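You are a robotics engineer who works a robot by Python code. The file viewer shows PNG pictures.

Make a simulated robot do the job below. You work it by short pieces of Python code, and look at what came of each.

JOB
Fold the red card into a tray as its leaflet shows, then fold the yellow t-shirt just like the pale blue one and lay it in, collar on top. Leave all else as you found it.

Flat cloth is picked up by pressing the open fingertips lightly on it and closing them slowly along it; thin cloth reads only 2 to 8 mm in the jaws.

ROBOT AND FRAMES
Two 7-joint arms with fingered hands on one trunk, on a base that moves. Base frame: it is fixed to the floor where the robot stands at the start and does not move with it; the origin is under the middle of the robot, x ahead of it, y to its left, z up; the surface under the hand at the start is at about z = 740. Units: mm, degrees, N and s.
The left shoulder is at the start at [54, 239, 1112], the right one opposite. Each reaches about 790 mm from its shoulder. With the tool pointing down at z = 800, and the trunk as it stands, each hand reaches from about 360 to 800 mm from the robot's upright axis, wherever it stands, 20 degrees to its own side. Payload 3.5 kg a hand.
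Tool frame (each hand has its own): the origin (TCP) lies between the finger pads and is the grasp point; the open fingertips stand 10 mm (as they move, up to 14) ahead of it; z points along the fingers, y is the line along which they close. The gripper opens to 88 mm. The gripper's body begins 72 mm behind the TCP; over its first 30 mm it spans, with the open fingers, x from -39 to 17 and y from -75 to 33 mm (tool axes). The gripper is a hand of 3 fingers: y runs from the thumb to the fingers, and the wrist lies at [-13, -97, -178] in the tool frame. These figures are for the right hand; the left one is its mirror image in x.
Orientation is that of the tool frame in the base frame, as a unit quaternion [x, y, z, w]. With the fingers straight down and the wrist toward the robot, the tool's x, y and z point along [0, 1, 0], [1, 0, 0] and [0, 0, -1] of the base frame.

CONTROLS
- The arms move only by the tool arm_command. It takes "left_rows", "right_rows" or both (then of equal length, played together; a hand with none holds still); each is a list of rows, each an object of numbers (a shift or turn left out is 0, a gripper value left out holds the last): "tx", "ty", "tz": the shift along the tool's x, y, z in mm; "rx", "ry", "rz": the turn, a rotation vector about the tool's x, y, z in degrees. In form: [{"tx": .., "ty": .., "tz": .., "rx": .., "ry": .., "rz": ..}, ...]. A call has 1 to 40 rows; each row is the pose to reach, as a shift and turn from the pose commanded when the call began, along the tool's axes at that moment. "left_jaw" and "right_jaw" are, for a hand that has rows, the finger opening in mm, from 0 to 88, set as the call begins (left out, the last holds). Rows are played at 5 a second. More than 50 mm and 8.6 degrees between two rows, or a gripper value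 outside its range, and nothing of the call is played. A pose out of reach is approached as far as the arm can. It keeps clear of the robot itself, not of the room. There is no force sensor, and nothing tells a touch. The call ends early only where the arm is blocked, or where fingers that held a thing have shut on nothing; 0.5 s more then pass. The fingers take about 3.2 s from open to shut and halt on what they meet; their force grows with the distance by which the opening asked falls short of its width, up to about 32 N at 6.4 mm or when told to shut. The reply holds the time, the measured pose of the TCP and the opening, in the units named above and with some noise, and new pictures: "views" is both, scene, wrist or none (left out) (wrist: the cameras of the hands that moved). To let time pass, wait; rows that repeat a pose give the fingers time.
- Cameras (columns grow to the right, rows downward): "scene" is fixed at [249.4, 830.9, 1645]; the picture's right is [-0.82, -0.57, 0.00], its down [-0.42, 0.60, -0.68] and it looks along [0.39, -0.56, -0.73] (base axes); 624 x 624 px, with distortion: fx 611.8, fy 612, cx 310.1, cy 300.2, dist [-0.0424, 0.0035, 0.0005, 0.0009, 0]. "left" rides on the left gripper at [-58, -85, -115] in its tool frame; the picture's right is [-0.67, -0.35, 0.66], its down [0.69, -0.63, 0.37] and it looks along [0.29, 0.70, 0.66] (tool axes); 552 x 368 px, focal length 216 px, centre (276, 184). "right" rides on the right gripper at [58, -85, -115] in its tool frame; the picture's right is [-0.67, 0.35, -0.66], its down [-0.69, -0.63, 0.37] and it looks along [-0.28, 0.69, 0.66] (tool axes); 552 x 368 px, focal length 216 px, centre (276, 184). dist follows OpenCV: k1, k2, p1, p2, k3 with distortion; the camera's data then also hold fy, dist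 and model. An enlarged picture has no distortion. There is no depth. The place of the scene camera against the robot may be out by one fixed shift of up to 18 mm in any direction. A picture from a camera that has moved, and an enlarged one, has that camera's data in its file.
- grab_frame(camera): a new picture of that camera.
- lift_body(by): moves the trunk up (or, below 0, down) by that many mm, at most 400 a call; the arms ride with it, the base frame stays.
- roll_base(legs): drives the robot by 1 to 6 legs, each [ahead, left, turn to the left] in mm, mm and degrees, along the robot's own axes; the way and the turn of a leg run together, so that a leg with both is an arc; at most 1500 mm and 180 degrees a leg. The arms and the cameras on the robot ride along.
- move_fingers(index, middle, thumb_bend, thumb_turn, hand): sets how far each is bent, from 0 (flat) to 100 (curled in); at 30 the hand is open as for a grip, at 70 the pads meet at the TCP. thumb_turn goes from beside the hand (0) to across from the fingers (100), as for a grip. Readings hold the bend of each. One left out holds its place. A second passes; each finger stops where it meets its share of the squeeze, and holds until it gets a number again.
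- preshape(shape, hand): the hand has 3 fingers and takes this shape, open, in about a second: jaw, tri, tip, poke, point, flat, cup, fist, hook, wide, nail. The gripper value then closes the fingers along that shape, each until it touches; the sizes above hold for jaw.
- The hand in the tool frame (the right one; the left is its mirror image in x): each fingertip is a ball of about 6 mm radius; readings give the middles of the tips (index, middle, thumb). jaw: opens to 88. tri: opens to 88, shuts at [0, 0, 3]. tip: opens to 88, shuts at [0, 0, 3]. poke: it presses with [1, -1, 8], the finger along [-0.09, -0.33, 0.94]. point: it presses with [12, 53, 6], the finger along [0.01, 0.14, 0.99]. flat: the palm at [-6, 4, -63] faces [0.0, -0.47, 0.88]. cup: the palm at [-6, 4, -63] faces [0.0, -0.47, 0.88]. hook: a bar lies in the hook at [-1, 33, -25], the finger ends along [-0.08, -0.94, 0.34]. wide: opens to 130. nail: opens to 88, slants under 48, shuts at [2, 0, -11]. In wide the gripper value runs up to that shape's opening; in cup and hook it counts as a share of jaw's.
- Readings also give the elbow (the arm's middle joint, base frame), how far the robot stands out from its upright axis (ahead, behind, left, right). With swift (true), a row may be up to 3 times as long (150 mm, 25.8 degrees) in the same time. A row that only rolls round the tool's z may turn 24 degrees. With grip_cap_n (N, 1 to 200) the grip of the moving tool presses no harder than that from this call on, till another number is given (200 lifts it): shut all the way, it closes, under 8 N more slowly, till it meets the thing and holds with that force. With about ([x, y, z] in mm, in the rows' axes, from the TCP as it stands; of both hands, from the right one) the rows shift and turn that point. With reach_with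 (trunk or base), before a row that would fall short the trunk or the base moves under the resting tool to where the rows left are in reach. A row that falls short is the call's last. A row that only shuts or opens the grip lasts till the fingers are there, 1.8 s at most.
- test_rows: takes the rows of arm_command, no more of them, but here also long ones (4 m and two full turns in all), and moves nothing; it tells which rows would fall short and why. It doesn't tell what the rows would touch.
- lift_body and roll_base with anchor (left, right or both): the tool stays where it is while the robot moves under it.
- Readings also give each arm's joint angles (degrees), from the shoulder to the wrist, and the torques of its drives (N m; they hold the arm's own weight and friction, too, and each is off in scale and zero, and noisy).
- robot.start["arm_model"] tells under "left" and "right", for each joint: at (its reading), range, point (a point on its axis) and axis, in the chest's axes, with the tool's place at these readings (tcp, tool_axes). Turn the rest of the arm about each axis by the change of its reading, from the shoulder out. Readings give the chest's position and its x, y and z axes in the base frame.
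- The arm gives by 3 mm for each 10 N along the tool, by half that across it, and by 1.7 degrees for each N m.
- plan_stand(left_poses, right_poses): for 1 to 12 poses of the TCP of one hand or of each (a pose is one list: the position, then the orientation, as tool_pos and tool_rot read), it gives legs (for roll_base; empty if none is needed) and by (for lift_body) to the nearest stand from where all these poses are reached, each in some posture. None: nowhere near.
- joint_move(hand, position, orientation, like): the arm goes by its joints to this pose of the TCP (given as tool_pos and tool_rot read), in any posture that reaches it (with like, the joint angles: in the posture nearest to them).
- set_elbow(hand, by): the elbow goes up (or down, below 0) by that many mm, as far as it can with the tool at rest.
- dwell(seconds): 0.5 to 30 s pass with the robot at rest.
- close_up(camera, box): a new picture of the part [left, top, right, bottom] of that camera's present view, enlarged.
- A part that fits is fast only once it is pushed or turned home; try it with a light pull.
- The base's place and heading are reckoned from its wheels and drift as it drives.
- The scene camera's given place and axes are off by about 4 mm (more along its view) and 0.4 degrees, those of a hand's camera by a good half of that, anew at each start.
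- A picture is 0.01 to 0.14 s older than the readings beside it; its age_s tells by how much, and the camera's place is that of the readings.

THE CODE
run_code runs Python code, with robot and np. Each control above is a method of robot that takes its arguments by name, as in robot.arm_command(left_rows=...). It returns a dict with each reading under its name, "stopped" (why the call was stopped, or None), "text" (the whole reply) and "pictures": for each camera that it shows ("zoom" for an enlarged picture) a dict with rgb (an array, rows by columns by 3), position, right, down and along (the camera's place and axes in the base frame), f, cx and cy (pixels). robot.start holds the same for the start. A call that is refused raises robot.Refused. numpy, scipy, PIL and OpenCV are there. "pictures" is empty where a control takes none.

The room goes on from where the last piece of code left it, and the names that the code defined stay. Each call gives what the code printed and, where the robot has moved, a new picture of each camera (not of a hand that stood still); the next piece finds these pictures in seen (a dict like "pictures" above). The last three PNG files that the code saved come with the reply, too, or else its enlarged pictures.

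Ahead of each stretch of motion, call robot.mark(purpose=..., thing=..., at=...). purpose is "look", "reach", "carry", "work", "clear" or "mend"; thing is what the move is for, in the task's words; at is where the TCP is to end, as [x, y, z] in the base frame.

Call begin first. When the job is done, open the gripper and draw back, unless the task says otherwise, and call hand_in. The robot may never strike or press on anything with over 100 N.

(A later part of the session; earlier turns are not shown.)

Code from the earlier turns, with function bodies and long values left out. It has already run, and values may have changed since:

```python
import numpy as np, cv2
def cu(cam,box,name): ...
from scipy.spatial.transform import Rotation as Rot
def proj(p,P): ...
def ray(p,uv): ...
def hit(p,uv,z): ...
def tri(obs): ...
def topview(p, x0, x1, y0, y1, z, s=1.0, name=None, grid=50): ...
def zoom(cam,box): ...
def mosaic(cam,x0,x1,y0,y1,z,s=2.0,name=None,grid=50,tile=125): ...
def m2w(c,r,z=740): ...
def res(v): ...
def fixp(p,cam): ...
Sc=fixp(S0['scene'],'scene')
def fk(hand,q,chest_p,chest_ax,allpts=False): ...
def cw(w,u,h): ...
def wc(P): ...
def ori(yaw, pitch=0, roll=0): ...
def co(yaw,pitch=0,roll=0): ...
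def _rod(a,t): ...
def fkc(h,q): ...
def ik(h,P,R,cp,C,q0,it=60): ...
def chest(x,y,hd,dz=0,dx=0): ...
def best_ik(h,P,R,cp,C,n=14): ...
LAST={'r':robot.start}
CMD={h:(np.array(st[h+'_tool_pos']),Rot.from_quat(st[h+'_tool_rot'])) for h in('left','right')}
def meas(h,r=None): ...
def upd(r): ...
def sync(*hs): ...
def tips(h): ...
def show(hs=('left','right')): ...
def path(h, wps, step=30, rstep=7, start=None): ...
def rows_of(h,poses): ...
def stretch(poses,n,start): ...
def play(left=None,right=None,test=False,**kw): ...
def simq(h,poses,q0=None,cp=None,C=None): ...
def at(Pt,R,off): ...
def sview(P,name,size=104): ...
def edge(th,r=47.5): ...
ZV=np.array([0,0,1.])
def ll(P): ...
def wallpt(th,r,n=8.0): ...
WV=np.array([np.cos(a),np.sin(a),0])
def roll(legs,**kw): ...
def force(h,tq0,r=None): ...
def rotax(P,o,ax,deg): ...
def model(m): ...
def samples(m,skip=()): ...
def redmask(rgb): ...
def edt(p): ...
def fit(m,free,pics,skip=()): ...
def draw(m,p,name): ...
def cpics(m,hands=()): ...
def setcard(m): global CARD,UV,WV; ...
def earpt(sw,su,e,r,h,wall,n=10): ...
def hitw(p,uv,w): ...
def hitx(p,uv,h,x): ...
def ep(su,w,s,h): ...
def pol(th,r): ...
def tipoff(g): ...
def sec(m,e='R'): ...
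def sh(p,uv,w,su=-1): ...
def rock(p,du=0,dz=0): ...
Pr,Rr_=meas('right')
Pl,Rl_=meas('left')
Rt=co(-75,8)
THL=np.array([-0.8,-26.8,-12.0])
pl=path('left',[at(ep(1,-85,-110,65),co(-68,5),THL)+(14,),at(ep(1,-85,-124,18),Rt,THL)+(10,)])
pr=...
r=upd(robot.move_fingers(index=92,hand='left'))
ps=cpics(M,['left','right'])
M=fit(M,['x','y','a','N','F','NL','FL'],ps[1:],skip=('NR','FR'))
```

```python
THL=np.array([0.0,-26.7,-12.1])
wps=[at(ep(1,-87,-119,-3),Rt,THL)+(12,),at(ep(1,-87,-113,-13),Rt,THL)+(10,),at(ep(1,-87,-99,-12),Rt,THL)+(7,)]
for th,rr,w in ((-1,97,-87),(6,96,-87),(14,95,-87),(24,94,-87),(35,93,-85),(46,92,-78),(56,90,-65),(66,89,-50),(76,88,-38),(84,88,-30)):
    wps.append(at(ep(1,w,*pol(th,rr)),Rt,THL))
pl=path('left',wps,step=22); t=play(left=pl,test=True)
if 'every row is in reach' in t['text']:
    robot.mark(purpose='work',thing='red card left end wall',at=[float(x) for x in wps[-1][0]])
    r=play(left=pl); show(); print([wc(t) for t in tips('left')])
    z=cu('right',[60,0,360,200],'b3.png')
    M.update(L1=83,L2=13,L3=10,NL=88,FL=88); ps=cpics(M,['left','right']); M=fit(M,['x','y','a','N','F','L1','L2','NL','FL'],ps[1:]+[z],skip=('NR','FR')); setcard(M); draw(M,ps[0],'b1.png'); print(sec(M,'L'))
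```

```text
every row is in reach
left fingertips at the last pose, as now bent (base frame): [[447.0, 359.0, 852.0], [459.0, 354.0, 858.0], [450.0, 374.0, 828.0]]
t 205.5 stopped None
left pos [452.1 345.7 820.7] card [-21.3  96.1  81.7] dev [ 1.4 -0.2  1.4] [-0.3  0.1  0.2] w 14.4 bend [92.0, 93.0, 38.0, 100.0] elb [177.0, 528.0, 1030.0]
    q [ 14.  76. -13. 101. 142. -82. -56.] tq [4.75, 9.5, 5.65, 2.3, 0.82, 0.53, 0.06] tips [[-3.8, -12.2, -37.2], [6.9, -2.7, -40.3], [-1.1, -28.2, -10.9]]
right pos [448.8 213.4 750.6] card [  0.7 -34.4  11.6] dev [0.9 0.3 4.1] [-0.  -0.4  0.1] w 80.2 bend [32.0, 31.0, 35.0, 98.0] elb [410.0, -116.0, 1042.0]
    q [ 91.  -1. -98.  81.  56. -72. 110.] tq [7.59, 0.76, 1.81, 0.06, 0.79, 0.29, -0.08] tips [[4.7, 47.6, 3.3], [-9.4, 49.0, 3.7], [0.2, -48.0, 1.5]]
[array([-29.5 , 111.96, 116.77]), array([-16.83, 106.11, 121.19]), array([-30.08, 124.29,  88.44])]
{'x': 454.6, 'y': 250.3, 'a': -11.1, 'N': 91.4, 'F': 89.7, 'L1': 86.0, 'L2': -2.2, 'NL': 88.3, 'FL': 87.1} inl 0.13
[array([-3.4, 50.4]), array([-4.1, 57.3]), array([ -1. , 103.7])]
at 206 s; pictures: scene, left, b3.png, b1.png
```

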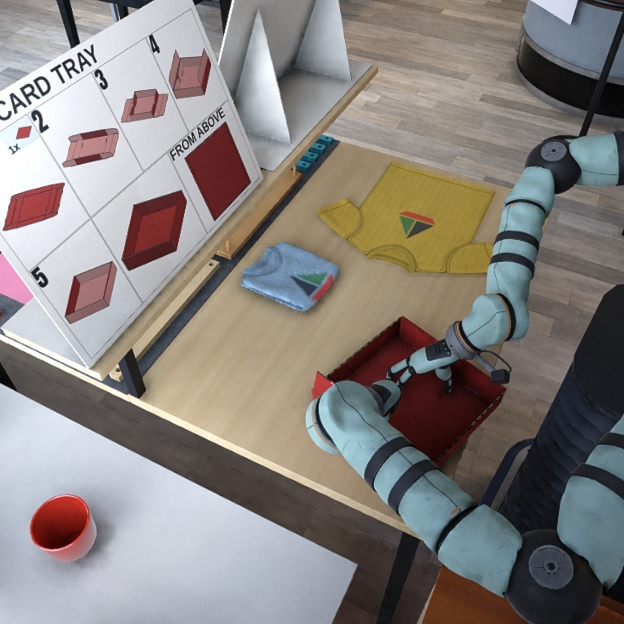

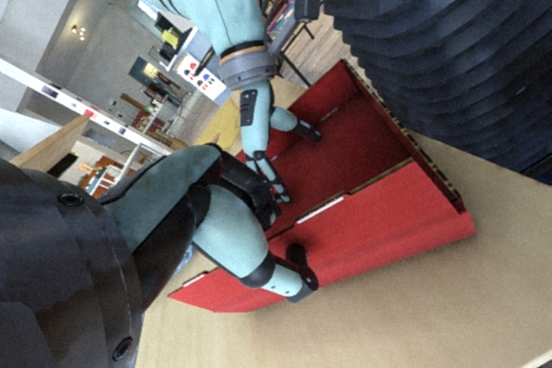

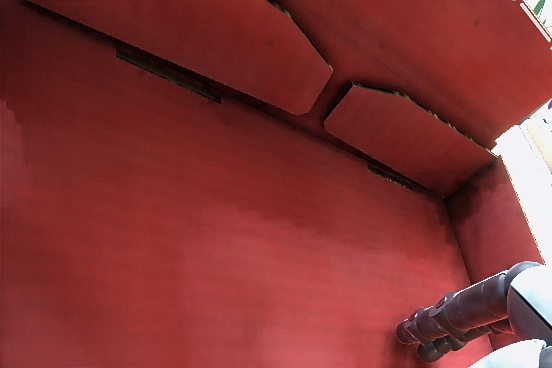

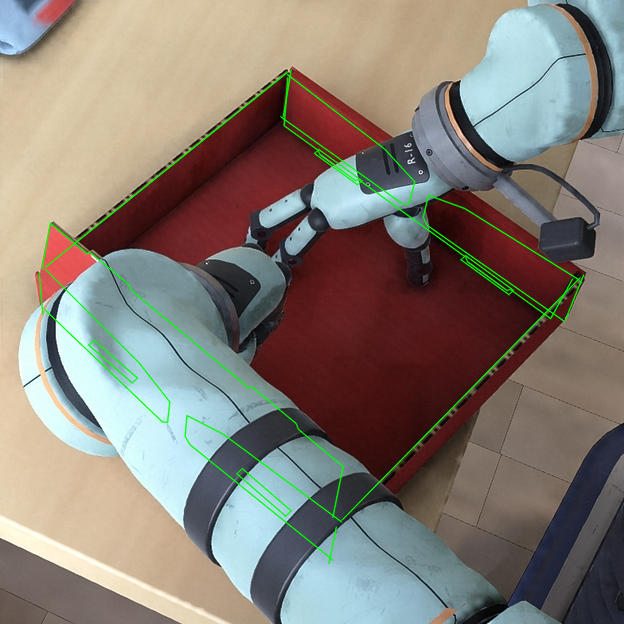

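```python
M.update(x=454.7,y=247.5,a=-11.0,N=88); setcard(M)
wps=[at(ep(1,-30,s,h),Rt,THL) for s,h in((1,87),(11,85),(20,81),(28,75),(34,68),(38,61))]
robot.mark(purpose='work',thing='red card left inner wall',at=[float(x) for x in wps[-1][0]])
r=play(left=path('left',wps,step=12)); show(); print([wc(t) for t in tips('left')])
z=cu('right',[60,0,360,200],'b3.png')
wps=[at(ep(1,-30,s,h),Rt,THL) for s,h in((28,76),(12,86),(-12,89),(-40,89),(-70,88))]
robot.mark(purpose='clear',thing='red card left inner wall',at=[float(x) for x in wps[-1][0]])
r=play(left=path('left',wps,step=25)+path('left',[(ep(1,0,-105,82),co(-88,12))],start=wps[-1],step=25))
r=upd(robot.preshape(shape='jaw',hand='left')); show(); print([wc(t) for t in tips('left')])
z=cu('right',[60,0,360,200],'b2.png')
M.update(L1=50,L2=28,L3=15,NL=83,FL=85); ps=cpics(M,['left','right']); M=fit(M,['x','y','a','N','F','L1','L2','NL','FL'],ps[1:]+[z],skip=('NR','FR')); setcard(M); draw(M,ps[0],'b1.png'); print(sec(M,'L'))
```

```text
t 207.2 stopped None
left pos [443.5 299.1 794.8] card [-20.8  48.5  55.8] dev [ 1.8 -0.7  3.1] [-0.  -0.1  0. ] w 13.7 bend [92.0, 93.0, 38.0, 100.0] elb [181.0, 520.0, 1005.0]
    q [ 15.  72. -18. 107. 132. -75. -52.] tq [4.09, 7.97, 3.34, 2.13, 0.33, 0.32, 0.11] tips [[-3.8, -12.2, -37.2], [6.9, -2.7, -40.3], [-0.4, -26.9, -10.9]]
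right pos [448.9 212.9 750.4] card [  0.9 -35.1  11.4] dev [ 1.  -0.2  3.9] [ 0.1 -0.6  0.1] w 80.0 bend [32.0, 31.0, 35.0, 98.0] elb [410.0, -116.0, 1042.0]
    q [ 91.  -1. -98.  81.  56. -72. 110.] tq [7.84, 0.2, 2.14, 0.25, 0.79, 0.54, -0.03] tips [[4.7, 47.6, 3.3], [-9.7, 48.9, 2.9], [-1.1, -47.5, 2.1]]
[array([-29.03,  64.21,  90.93]), array([-16.37,  58.31,  95.33]), array([-28.53,  75.61,  62.83])]
t 211.2 stopped None
left pos [497.6 461.9 822.1] card [  1.2 218.6  83.1] dev [ 1.1 -0.6  1.1] [ 0.1 -0.2 -0.2] w 78.7 bend [33.0, 36.0, 34.0, 97.0] elb [258.0, 501.0, 1020.0]
    q [  37.   69.  -22.   58.  164. -127.  -65.] tq [8.24, 11.73, 4.04, 1.6, 0.51, 0.22, 0.09] tips [[-5.0, 45.2, 4.4], [7.8, 42.9, 3.2], [-1.1, -49.3, 2.0]]
right pos [449.  213.  750.4] card [  1.  -35.   11.4] dev [ 1.1 -0.1  3.9] [ 0.1 -0.6  0.1] w 80.0 bend [32.0, 32.0, 35.0, 98.0] elb [411.0, -116.0, 1041.0]
    q [ 92.  -1. -98.  82.  56. -72. 110.] tq [7.9, 0.86, 2.15, 0.51, 0.69, 0.59, 0.01] tips [[4.7, 47.6, 3.3], [-9.7, 48.9, 2.9], [-1.0, -48.9, 1.9]]
[array([ -2.4 , 173.37,  88.07]), array([ 10.31, 176.27,  88.8 ]), array([ -1.36, 266.43,  71.01])]
{'x': 452.3, 'y': 247.7, 'a': -10.7, 'N': 93.7, 'F': 87.9, 'L1': 44.9, 'L2': 44.3, 'NL': 89.4, 'FL': 85.9} inl 0.16
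[array([-34.4,  36.2]), array([-34.5,  43.2]), array([-23.1,  88.3])]
at 211 s; pictures: scene, left, b3.png, b2.png, b1.png
```

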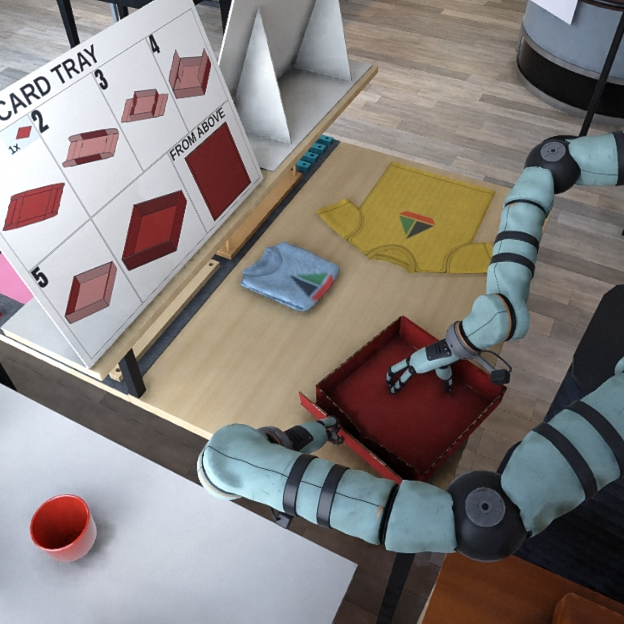

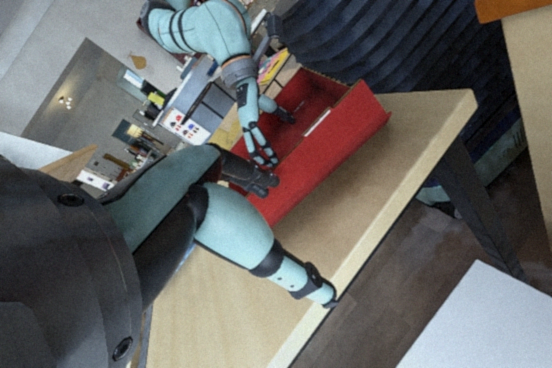

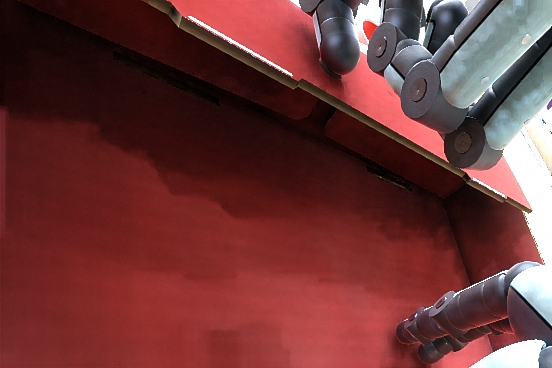

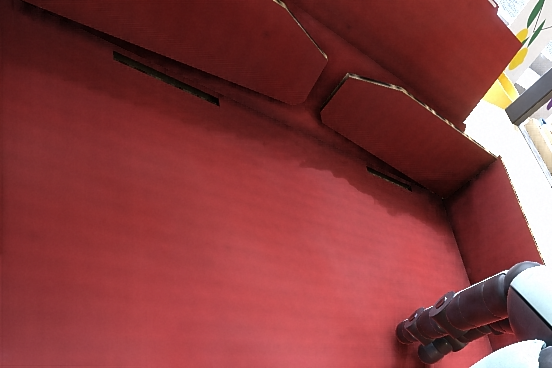

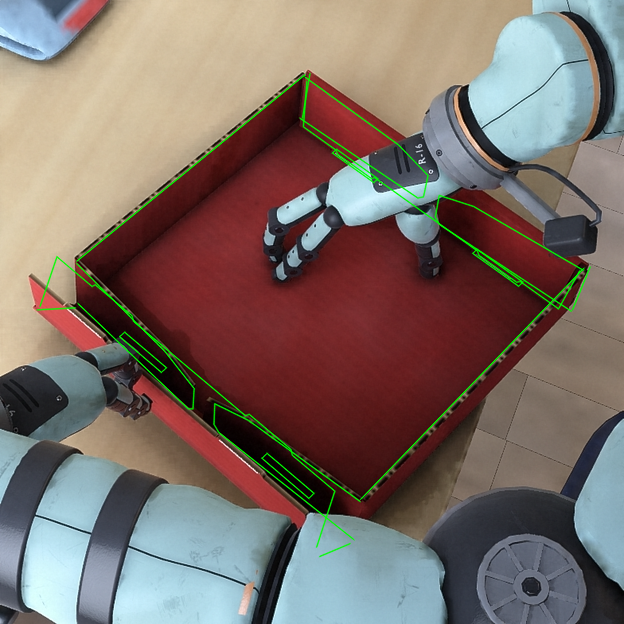

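```python
M.update(x=454.7,y=247.4,a=-11.0,N=88,F=89); setcard(M)
FTL=np.array([2.5,28.4,3.0])
wps=[at(ep(1,0,-45,80),co(-88,12),FTL)+(5.5,)]+[at(ep(1,0,s,h),co(-89,p),FTL) for s,h,p in((-28,84,14),(-12,87,16),(1,87,18),(11,85,19),(20,81,20),(28,75,20),(34,68,20),(39,60,20),(41,53,20),(42,47,19))]
pl=path('left',wps,step=18); t=play(left=pl,test=True)
for q,err,mg,el in simq('left',pl)[::3]: print(q.round(),round(err),round(mg),el.round())
if 'every row is in reach' in t['text']:
    robot.mark(purpose='work',thing='red card left inner wall',at=[float(x) for x in wps[-1][0]])
    r=play(left=pl,left_jaw=44); show(); print([wc(t) for t in tips('left')])
    z=cu('right',[60,0,360,200],'b3.png')
```

```text
every row is in reach
left fingertips at the last pose, as now bent (base frame): [[459.0, 302.0, 793.0], [473.0, 298.0, 792.0], [480.0, 391.0, 763.0]]
[  36.   68.  -22.   58.  163. -126.  -65.] 0 1 [ 257.  500. 1017.]
[  33.   69.  -21.   63.  161. -122.  -64.] 0 3 [ 247.  503. 1013.]
[  31.   69.  -20.   69.  161. -119.  -63.] 0 3 [ 239.  504. 1009.]
[  28.   67.  -19.   75.  162. -114.  -62.] 0 2 [232. 502. 996.]
[  26.   64.  -19.   78.  159. -110.  -63.] 0 5 [228. 497. 981.]
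[  26.   62.  -19.   78.  154. -108.  -65.] 0 10 [227. 491. 970.]
t 215.1 stopped None
left pos [471.9 344.7 781.6] card [-1.7 98.8 42.6] dev [ 1.1 -1.2  2. ] [-0.2 -0.2 -0.1] w 44.5 bend [50.0, 49.0, 50.0, 100.0] elb [226.0, 492.0, 971.0]
    q [  25.   62.  -18.   79.  154. -108.  -64.] tq [5.12, 9.05, 3.51, 2.33, -0.06, 0.12, 0.05] tips [[-5.7, 28.0, 2.0], [10.4, 28.9, 3.0], [0.6, -29.0, 2.6]]
right pos [448.9 212.9 750.4] card [  0.9 -35.   11.4] dev [ 1.  -0.2  3.9] [ 0.1 -0.6  0.1] w 80.1 bend [32.0, 31.0, 35.0, 98.0] elb [411.0, -116.0, 1041.0]
    q [ 92.  -1. -98.  82.  56. -72. 110.] tq [7.83, 0.43, 2.39, 0.77, 0.72, 0.47, 0.03] tips [[4.7, 47.6, 3.3], [-9.7, 48.9, 2.9], [-1.0, -48.9, 1.9]]
[array([-6.98, 71.6 , 49.89]), array([ 9.14, 70.68, 49.29]), array([ -1.46, 125.34,  30.62])]
at 215 s; pictures: scene, left, b3.png
```

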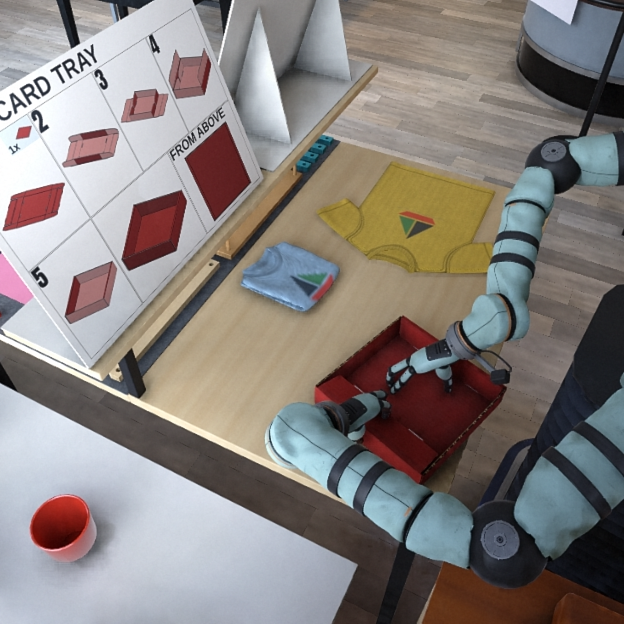

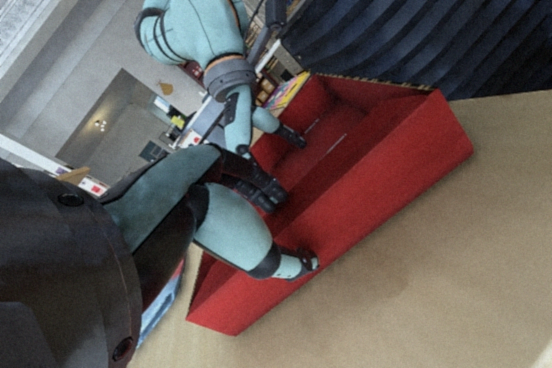

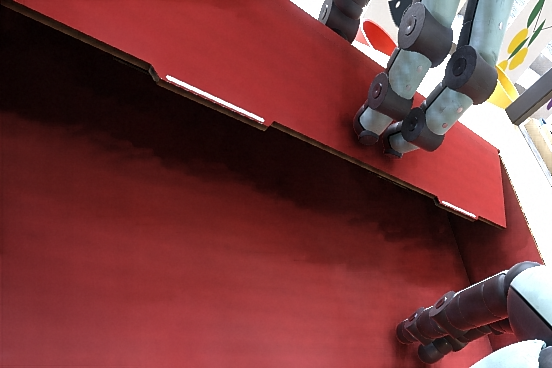

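```python
Z3L=np.array([2,0,3.0])
robot.mark(purpose='work',thing='red card left inner wall',at=[float(x) for x in ep(1,0,3.5,24)])
r=play(left=path('left',[at(ep(1,0,15,31),co(-90,6),Z3L)],step=4,rstep=5),left_jaw=36)
r=play(left=path('left',[at(ep(1,0,9,23),co(-90,0),Z3L)+(4,),at(ep(1,0,4,21),co(-90,-2),Z3L)+(1.3,)],rstep=3),left_jaw=0); show(); print([wc(t) for t in tips('left')])
z=cu('right',[60,0,360,200],'b3.png')
```

```text
t 217.9 stopped None
left pos [474.4 353.1 765.8] card [ -0.8 107.5  26.8] dev [ 0.7 -2.6  2.8] [-0.4 -0.1 -0. ] w 38.5 bend [52.0, 51.0, 54.0, 100.0] elb [223.0, 499.0, 983.0]
    q [ 25.  65. -21.  91. 132. -99. -57.] tq [4.45, 9.68, 3.5, 0.6, -0.75, -0.36, -0.03] tips [[-4.6, 25.7, 2.6], [8.8, 26.8, 2.6], [0.0, -22.1, 2.1]]
right pos [448.8 212.7 750.5] card [  0.8 -35.2  11.5] dev [ 0.9 -0.4  4. ] [ 0.1 -0.4  0.1] w 80.2 bend [32.0, 31.0, 35.0, 98.0] elb [411.0, -116.0, 1041.0]
    q [ 91.  -1. -98.  81.  56. -72. 110.] tq [8.07, 0.76, 2.42, 0.64, 0.72, 0.42, 0.01] tips [[4.7, 47.6, 3.3], [-9.7, 48.9, 2.9], [-0.7, -48.3, 2.8]]
[array([-5.43, 81.9 , 23.45]), array([ 7.97, 80.8 , 23.47]), array([ -0.82, 129.67,  25.33])]
at 218 s; pictures: scene, left, b3.png
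```

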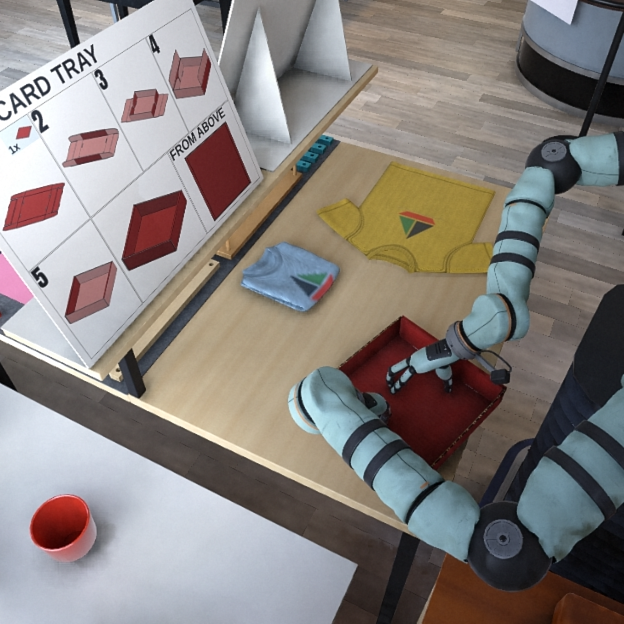

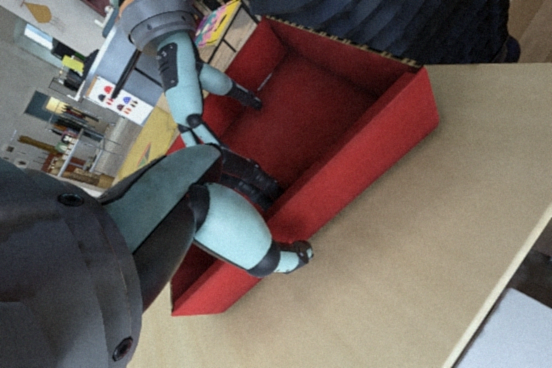

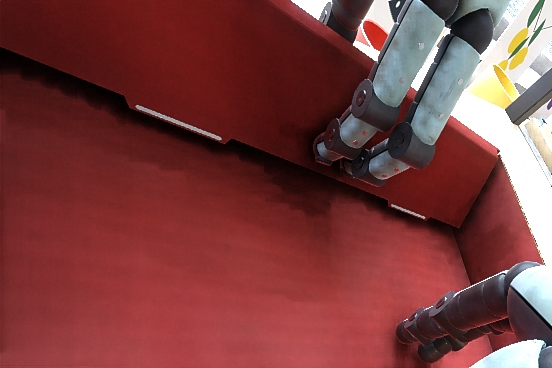

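```python
r=upd(robot.move_fingers(index=70,middle=70,thumb_bend=64,hand='left')); show(['left']); print([wc(t) for t in tips('left')])
r=play(left=path('left',[at(ep(1,0,3,21),co(-90,0),Z3L)],step=0.3),left_jaw=0); show(); print([wc(t) for t in tips('left')])
z=cu('right',[60,0,360,200],'b3.png')
```

```text
t 221.2 stopped None
left pos [473.8 351.5 766.1] card [ -1.1 105.8  27.1] dev [ 0.1 -4.2  3.1] [-0.5 -0.2 -0.3] w 16.0 bend [60.0, 57.0, 63.0, 100.0] elb [223.0, 499.0, 983.0]
    q [ 25.  65. -21.  92. 132. -99. -57.] tq [4.69, 12.45, 4.37, -1.06, -1.66, -0.7, -0.01] tips [[-5.5, 15.2, 4.9], [12.0, 15.5, 7.5], [-0.8, -16.2, 2.9]]
[array([-6.65, 90.79, 21.77]), array([10.86, 90.48, 19.25]), array([ -1.83, 122.11,  24.63])]
t 222.5 stopped None
left pos [475.  356.2 763.7] card [ -0.8 110.7  24.7] dev [ 1.1 -0.5  0.7] [-0.2  0.1 -0.4] w 4.2 bend [71.0, 69.0, 64.0, 100.0] elb [225.0, 498.0, 982.0]
    q [  26.   65.  -21.   89.  134. -100.  -59.] tq [6.65, 10.17, 5.25, 1.93, 0.16, 0.39, 0.12] tips [[-4.2, 5.2, 1.8], [9.7, 4.9, 4.0], [-1.0, -8.9, 1.0]]
right pos [448.8 213.8 750.2] card [  0.6 -34.1  11.2] dev [0.9 0.7 3.7] [-0.  -0.4  0.2] w 82.4 bend [32.0, 30.0, 35.0, 97.0] elb [411.0, -116.0, 1041.0]
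    q [ 92.  -1. -97.  82.  56. -72. 110.] tq [7.6, 1.91, 2.07, 0.61, 0.63, 0.26, -0.02] tips [[5.3, 48.2, 3.0], [-9.2, 51.4, 1.8], [-0.2, -48.6, 2.4]]
[array([ -5.07, 105.49,  22.93]), array([  8.83, 105.7 ,  20.71]), array([ -1.78, 119.58,  23.66])]
at 222 s; pictures: scene, left, b3.png
```

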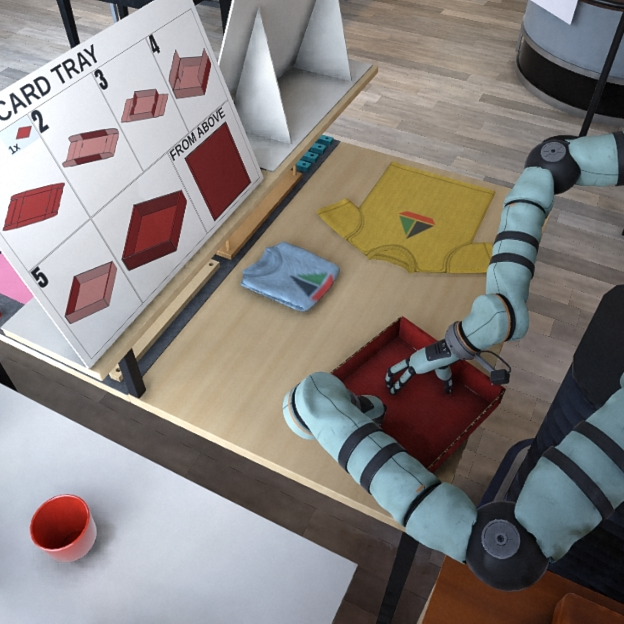

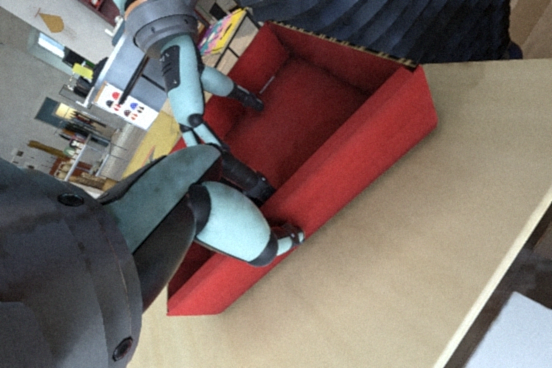

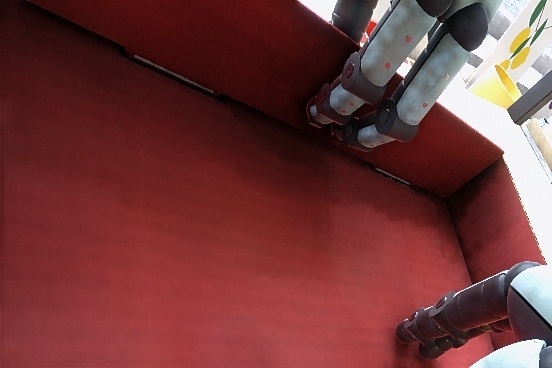

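```python
P0,R0c=CMD['left']; piv=P0+R0c.apply([0,-5,3])
def rockL(p,dz=0):
    R=Rot.from_rotvec(np.radians(-p)*WV); return (piv+R.apply(P0-piv)+ZV*dz,R*R0c)
pl=[rockL(p,dz) for p,dz in((-1.5,-1),(-3,-2),(-4.5,-3),(-6,-3.5),(-6,-3.5))]
robot.mark(purpose='work',thing='red card left inner wall tabs',at=[float(x) for x in pl[-1][0]])
r=play(left=pl,left_jaw=0); show(); print([wc(t) for t in tips('left')])
z=cu('right',[105,10,195,70],'b1.png'); z=cu('right',[235,70,325,130],'b2.png')
```

```text
t 223.6 stopped None
left pos [475.1 354.8 763.6] card [ -0.5 109.3  24.6] dev [ 1.2 -1.7  4.6] [-0.4 -0.2 -0.2] w 0.4 bend [70.0, 69.0, 64.0, 100.0] elb [224.0, 500.0, 985.0]
    q [ 26.  65. -22.  94. 127. -98. -55.] tq [4.06, 8.77, 3.2, 1.38, -0.53, 0.13, 0.05] tips [[-5.3, 5.1, 3.2], [10.5, 4.9, 4.6], [-1.0, -10.4, 2.3]]
right pos [448.5 213.3 750.2] card [  0.4 -34.7  11.2] dev [0.6 0.2 3.7] [ 0.1 -0.3  0.2] w 82.4 bend [31.0, 29.0, 35.0, 97.0] elb [411.0, -116.0, 1041.0]
    q [ 91.  -1. -97.  81.  56. -72. 110.] tq [7.84, 1.32, 1.98, 0.72, 0.76, 0.2, -0.03] tips [[5.3, 48.2, 3.0], [-9.2, 51.4, 1.8], [-0.2, -48.6, 2.4]]
[array([ -5.76, 104.58,  20.89]), array([ 10.04, 104.87,  19.58]), array([ -1.43, 119.9 ,  23.33])]
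at 224 s; pictures: scene, left, b1.png, b2.png
```

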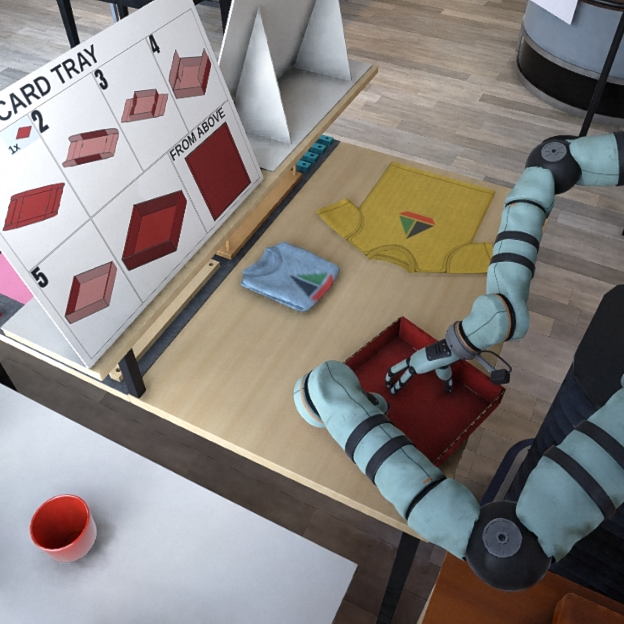

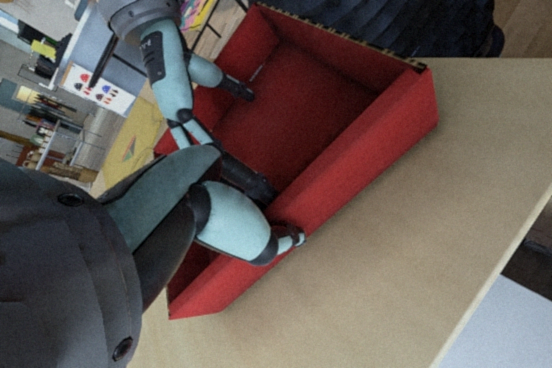

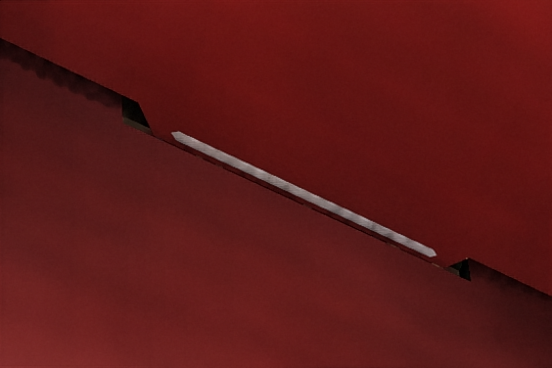

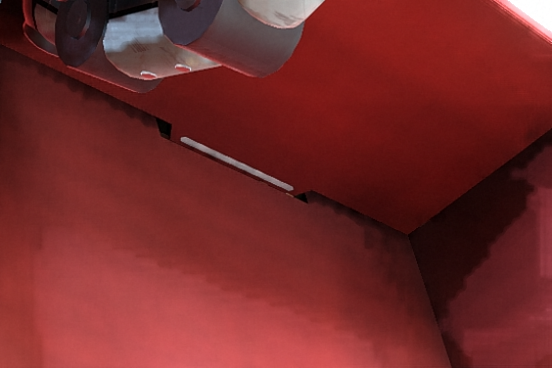

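```python
import inspect
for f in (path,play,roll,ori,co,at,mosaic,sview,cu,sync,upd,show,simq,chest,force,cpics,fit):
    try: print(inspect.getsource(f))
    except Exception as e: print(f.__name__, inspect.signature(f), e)
print(CMD)
show(['left','right'])
print(LAST['r']['text'])
r=robot.grab_frame(camera='scene')
from PIL import Image
Image.fromarray(r['pictures']['scene']['rgb']).resize((1248,1248),Image.LANCZOS).save('s.png')
```

```text
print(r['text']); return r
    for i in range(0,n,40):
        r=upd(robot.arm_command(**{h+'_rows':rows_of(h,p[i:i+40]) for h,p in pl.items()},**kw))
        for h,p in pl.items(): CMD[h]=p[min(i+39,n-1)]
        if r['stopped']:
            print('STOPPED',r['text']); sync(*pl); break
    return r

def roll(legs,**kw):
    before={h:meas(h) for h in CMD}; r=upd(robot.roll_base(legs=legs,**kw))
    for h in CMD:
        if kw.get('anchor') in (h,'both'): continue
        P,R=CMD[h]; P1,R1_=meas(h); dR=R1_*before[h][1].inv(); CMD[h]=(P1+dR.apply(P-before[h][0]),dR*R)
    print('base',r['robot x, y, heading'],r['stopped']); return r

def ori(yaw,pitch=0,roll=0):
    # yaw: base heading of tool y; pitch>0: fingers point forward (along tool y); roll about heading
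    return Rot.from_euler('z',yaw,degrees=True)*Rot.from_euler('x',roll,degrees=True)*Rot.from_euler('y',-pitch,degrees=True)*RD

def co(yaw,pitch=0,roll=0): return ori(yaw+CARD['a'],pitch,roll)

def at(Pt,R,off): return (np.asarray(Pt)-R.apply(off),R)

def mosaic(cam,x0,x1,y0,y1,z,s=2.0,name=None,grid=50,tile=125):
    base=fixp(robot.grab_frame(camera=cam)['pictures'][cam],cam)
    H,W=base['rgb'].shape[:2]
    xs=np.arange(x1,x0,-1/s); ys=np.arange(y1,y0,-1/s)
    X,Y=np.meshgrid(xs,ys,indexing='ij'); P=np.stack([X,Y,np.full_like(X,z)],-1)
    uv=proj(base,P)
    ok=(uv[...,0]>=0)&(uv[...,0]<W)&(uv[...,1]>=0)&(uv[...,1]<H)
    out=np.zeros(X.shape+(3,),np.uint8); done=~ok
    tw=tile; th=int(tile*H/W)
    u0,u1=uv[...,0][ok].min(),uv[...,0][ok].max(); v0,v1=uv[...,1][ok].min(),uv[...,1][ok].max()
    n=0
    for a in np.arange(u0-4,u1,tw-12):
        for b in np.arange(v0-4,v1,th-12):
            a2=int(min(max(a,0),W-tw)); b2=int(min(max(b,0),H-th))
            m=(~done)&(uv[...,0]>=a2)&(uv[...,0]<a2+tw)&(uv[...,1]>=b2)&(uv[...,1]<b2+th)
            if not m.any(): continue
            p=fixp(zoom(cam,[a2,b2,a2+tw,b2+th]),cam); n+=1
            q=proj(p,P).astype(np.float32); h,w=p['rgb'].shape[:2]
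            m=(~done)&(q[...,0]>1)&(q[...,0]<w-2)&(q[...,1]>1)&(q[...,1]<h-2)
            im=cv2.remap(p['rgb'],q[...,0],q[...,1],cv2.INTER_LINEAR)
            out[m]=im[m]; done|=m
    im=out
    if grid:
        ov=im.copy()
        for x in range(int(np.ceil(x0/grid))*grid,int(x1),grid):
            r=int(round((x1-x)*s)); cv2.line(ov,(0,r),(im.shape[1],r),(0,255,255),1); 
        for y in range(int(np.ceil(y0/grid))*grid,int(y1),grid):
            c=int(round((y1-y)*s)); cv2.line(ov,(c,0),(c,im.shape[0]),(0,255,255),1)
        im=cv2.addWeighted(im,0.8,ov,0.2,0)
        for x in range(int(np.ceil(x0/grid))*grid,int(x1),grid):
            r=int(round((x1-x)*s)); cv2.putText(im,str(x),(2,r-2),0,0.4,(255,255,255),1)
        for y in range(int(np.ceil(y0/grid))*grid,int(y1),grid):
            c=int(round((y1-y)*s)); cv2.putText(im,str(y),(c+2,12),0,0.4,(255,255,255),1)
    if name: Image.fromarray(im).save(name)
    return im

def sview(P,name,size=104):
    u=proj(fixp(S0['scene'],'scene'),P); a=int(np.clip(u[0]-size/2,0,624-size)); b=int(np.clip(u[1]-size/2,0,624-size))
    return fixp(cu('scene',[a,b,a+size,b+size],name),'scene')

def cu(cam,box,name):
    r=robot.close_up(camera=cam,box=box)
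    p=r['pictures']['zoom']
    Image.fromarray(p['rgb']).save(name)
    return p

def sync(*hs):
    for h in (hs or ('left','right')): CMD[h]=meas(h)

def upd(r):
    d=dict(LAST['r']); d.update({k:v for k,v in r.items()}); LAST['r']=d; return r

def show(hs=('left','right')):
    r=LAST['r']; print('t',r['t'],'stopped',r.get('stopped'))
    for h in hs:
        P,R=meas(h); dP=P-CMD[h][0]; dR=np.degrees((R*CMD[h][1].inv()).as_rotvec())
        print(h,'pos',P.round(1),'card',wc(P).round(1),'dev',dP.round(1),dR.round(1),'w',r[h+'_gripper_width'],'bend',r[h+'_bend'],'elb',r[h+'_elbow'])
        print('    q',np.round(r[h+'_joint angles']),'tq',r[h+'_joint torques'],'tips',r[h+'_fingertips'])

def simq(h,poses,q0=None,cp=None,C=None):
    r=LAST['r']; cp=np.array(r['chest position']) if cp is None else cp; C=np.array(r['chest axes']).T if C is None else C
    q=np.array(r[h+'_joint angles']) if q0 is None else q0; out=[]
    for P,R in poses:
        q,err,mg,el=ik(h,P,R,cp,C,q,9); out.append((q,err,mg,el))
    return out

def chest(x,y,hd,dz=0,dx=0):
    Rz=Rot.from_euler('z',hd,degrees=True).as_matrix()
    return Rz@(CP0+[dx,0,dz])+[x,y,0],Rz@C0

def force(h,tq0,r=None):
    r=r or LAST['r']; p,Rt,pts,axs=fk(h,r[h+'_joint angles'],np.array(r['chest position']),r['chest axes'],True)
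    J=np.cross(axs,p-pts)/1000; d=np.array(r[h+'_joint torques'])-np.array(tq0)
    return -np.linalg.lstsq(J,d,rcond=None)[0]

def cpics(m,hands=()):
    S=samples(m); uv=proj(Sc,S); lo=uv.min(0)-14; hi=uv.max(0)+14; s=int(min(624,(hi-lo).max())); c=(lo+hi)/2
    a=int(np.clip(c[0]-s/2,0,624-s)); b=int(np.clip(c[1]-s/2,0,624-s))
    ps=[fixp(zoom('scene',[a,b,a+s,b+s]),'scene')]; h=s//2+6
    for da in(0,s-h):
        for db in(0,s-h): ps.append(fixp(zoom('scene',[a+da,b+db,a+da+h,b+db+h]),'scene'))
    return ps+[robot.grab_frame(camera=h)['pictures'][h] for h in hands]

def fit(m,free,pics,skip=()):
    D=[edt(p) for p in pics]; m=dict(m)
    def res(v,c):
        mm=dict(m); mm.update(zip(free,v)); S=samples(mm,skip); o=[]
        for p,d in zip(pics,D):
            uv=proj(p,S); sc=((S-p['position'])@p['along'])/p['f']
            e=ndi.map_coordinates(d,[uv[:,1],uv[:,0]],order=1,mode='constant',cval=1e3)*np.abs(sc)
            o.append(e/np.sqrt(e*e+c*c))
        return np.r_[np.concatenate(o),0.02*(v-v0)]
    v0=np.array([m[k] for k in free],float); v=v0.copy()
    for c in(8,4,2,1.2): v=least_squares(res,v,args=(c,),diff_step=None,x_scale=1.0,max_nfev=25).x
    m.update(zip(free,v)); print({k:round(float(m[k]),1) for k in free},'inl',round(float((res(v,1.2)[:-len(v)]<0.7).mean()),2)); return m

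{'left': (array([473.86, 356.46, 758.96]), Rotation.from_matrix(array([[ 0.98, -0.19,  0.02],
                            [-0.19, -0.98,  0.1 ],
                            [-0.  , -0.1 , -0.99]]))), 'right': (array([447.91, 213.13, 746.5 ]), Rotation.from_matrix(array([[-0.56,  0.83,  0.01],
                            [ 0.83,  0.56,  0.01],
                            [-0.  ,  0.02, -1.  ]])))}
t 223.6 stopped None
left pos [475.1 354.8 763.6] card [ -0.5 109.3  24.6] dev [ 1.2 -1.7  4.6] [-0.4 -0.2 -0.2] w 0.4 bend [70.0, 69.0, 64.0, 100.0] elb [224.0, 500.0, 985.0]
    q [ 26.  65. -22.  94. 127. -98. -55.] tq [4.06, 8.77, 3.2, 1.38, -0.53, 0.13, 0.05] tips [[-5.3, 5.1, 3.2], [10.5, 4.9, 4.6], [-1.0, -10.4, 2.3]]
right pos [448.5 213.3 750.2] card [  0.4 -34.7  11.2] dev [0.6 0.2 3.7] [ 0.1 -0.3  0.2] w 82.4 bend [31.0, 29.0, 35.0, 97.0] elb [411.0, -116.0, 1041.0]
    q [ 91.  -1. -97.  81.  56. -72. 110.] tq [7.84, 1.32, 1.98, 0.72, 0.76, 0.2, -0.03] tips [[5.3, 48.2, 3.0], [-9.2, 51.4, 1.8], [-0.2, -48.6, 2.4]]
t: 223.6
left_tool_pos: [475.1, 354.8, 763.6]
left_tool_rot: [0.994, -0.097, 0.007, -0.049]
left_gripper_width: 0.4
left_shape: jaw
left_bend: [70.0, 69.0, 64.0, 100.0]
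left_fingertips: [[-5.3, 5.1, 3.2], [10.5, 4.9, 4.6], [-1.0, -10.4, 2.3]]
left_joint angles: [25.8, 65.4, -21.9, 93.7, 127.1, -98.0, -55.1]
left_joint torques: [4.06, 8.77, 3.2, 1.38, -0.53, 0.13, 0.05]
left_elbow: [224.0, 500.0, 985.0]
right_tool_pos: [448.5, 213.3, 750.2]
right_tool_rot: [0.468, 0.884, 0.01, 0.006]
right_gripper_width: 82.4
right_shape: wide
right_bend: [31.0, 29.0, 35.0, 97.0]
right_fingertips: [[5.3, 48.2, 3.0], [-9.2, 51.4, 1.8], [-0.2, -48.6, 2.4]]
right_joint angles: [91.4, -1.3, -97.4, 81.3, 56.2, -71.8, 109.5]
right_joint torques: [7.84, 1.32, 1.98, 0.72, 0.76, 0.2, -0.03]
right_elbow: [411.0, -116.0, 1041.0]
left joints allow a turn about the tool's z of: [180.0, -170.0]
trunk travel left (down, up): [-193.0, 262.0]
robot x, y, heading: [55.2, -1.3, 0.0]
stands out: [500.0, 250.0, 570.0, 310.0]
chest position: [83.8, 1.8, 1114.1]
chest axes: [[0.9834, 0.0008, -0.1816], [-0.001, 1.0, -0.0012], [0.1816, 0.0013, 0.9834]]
at 224 s; pictures: s.png
```

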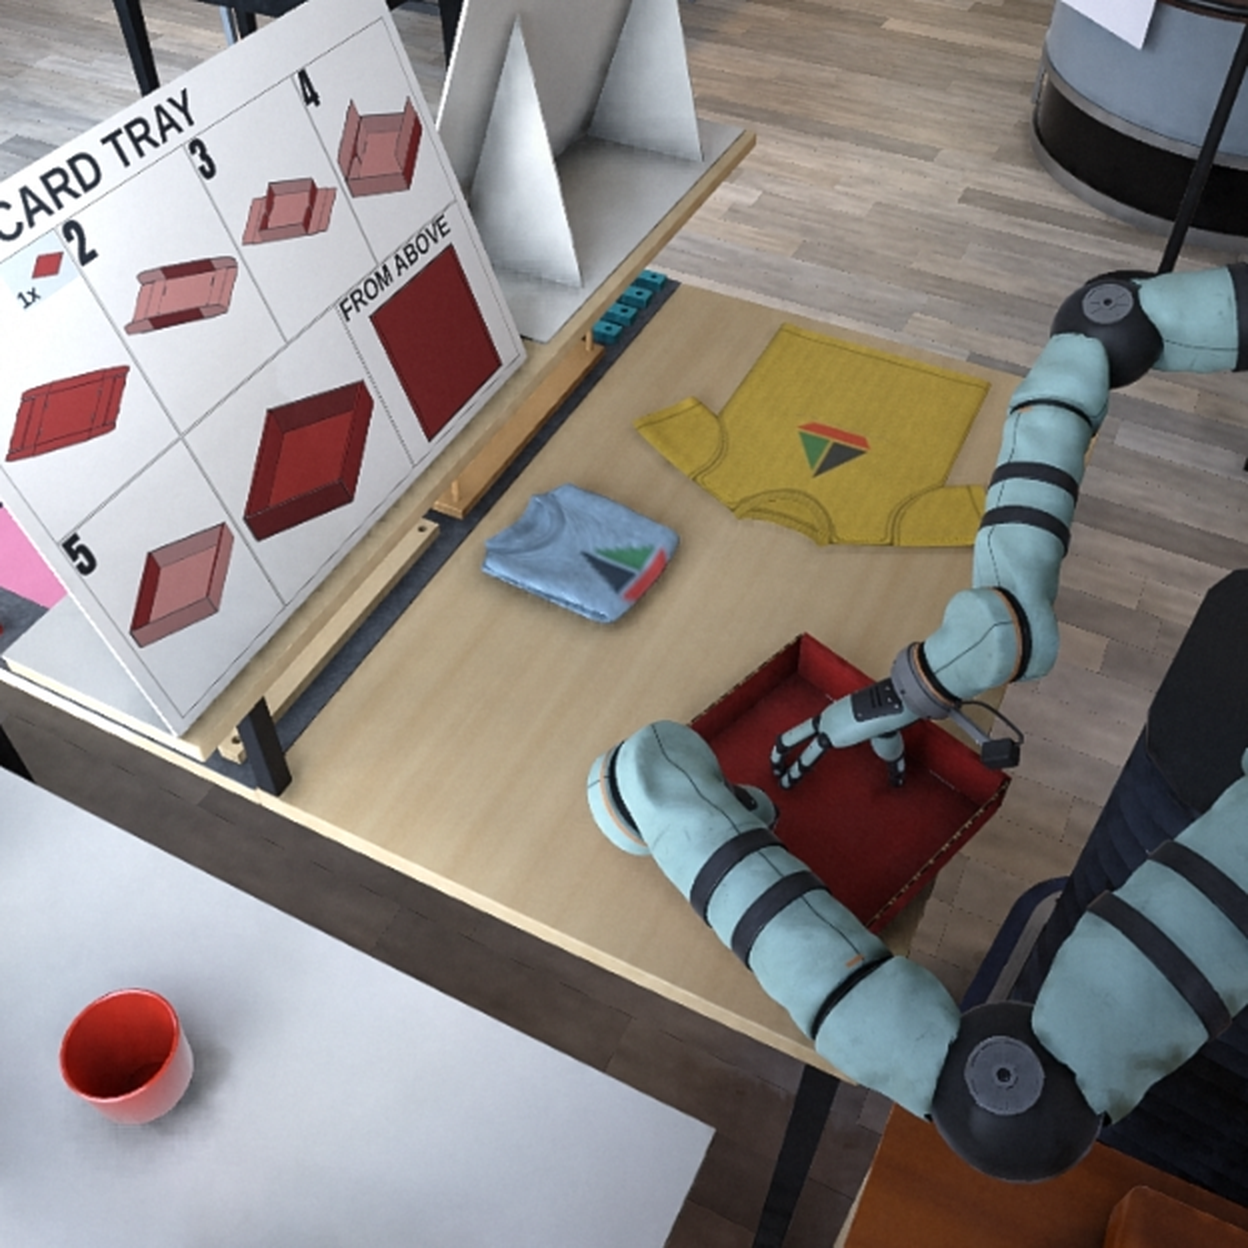

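```python
im=mosaic('scene',330,960,-450,480,739,s=1.3,name='top.png')
```

```text
at 224 s; pictures: top.png
```

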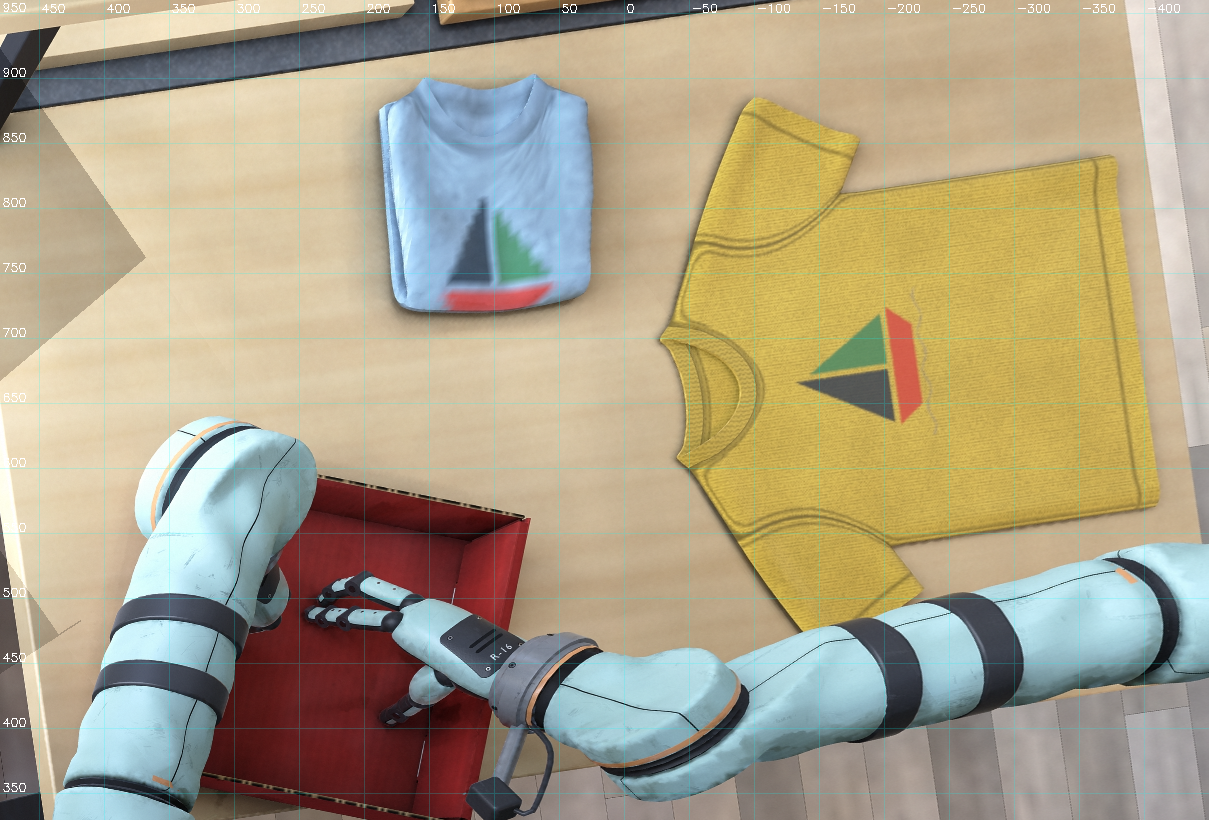

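```python
PL,RL=meas('left'); c0=np.array([454.7,247.4,0]); c1=np.array([550.,165,0]); a0,a1=-11,98
def trayp(t,dz=2.0):
    Rz=Rot.from_euler('z',(a1-a0)*t,degrees=True); c=c0+(c1-c0)*t
    return (c+Rz.apply(PL-c0)+[0,0,dz],Rz*RL)
n=17
ts=[(lambda x:0.5*x+0.5*(3*x*x-2*x**3))(i/n) for i in range(1,n+1)]
Lp=[trayp(0,-2),trayp(0,0),trayp(0,1),trayp(0,2)]+[trayp(t) for t in ts]
print(max(np.degrees((b[1]*a[1].inv()).magnitude()) for a,b in zip(Lp[:-1],Lp[1:])))
PR,RR=CMD['right']
Rp=path('right',[(PR+[0,0,18],RR,18),(PR+[0,0,85],RR,34),(PR+[8,-20,118],ori(30),40)])
Rp+=path('right',[((650,-220,885),ori(0))],step=28,start=Rp[-1])
print(len(Lp),len(Rp))
Rp=Rp[:4]+stretch(Rp[4:],len(Lp)-4,Rp[3])
play(left=Lp,right=Rp,test=True)
for h,pp in(('left',Lp),('right',Rp)):
    for (q,err,mg,el),(P,R) in list(zip(simq(h,pp),pp))[::4]: print(h,P.round(),q.round(),round(err,1),round(mg),el.round())
for uv in((520,85),(545,105),(580,116),(620,118)): print(hit(Sc,uv,0).round())
```

```text
8.00915937309182
21 21
every row is in reach
left fingertips at the last pose, as now bent (base frame): [[448.0, 144.0, 763.0], [446.0, 159.0, 761.0], [433.0, 146.0, 766.0]]
right fingertips at the last pose, as now bent (base frame): [[699.0, -216.0, 883.0], [702.0, -230.0, 884.0], [602.0, -221.0, 883.0]]
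left [475. 355. 762.] [ 26.  65. -22.  92. 127. -98. -56.] 0.0 37 [225. 498. 983.]
left [471. 353. 766.] [ 24.  66. -21.  95. 126. -95. -53.] 0.0 38 [217. 502. 986.]
left [447. 331. 766.] [ 12.  69. -15. 109. 111. -76. -33.] 0.0 35 [172. 515. 991.]
left [425. 277. 766.] [  6.  66. -17. 127.  76. -67.  17.] 0.0 17 [147. 512. 977.]
left [425. 204. 766.] [ 13.  47. -28. 136.  53. -99.  71.] 0.0 8 [172. 449. 895.]
left [442. 149. 766.] [  19.   27.  -33.  131.   48. -127.   98.] 0.0 13 [199. 358. 839.]
right [448. 213. 764.] [ 93.  -1. -96.  82.  58. -73. 109.] 0.0 22 [ 412. -116. 1049.]
right [467. 169. 866.] [102.  12. -88.  97.  74. -84. 114.] 0.0 35 [ 438. -161. 1119.]
right [513.  72. 871.] [100.  29. -90. 108.  72. -83. 115.] 0.0 36 [ 446. -250. 1131.]
right [559. -26. 875.] [ 97.  45. -90. 113.  71. -79. 110.] 0.0 31 [ 430. -333. 1140.]
right [ 604. -123.  880.] [ 94.  58. -90. 111.  71. -71. 101.] 0.0 33 [ 398. -396. 1147.]
right [ 650. -220.  885.] [ 92.  67. -90. 102.  73. -63.  88.] 0.0 42 [ 369. -434. 1153.]
[ 1108. -2420.     0.]
[  917. -2290.     0.]
[  729. -2290.     0.]
[  552. -2395.     0.]
at 224 s; pictures: scene
```

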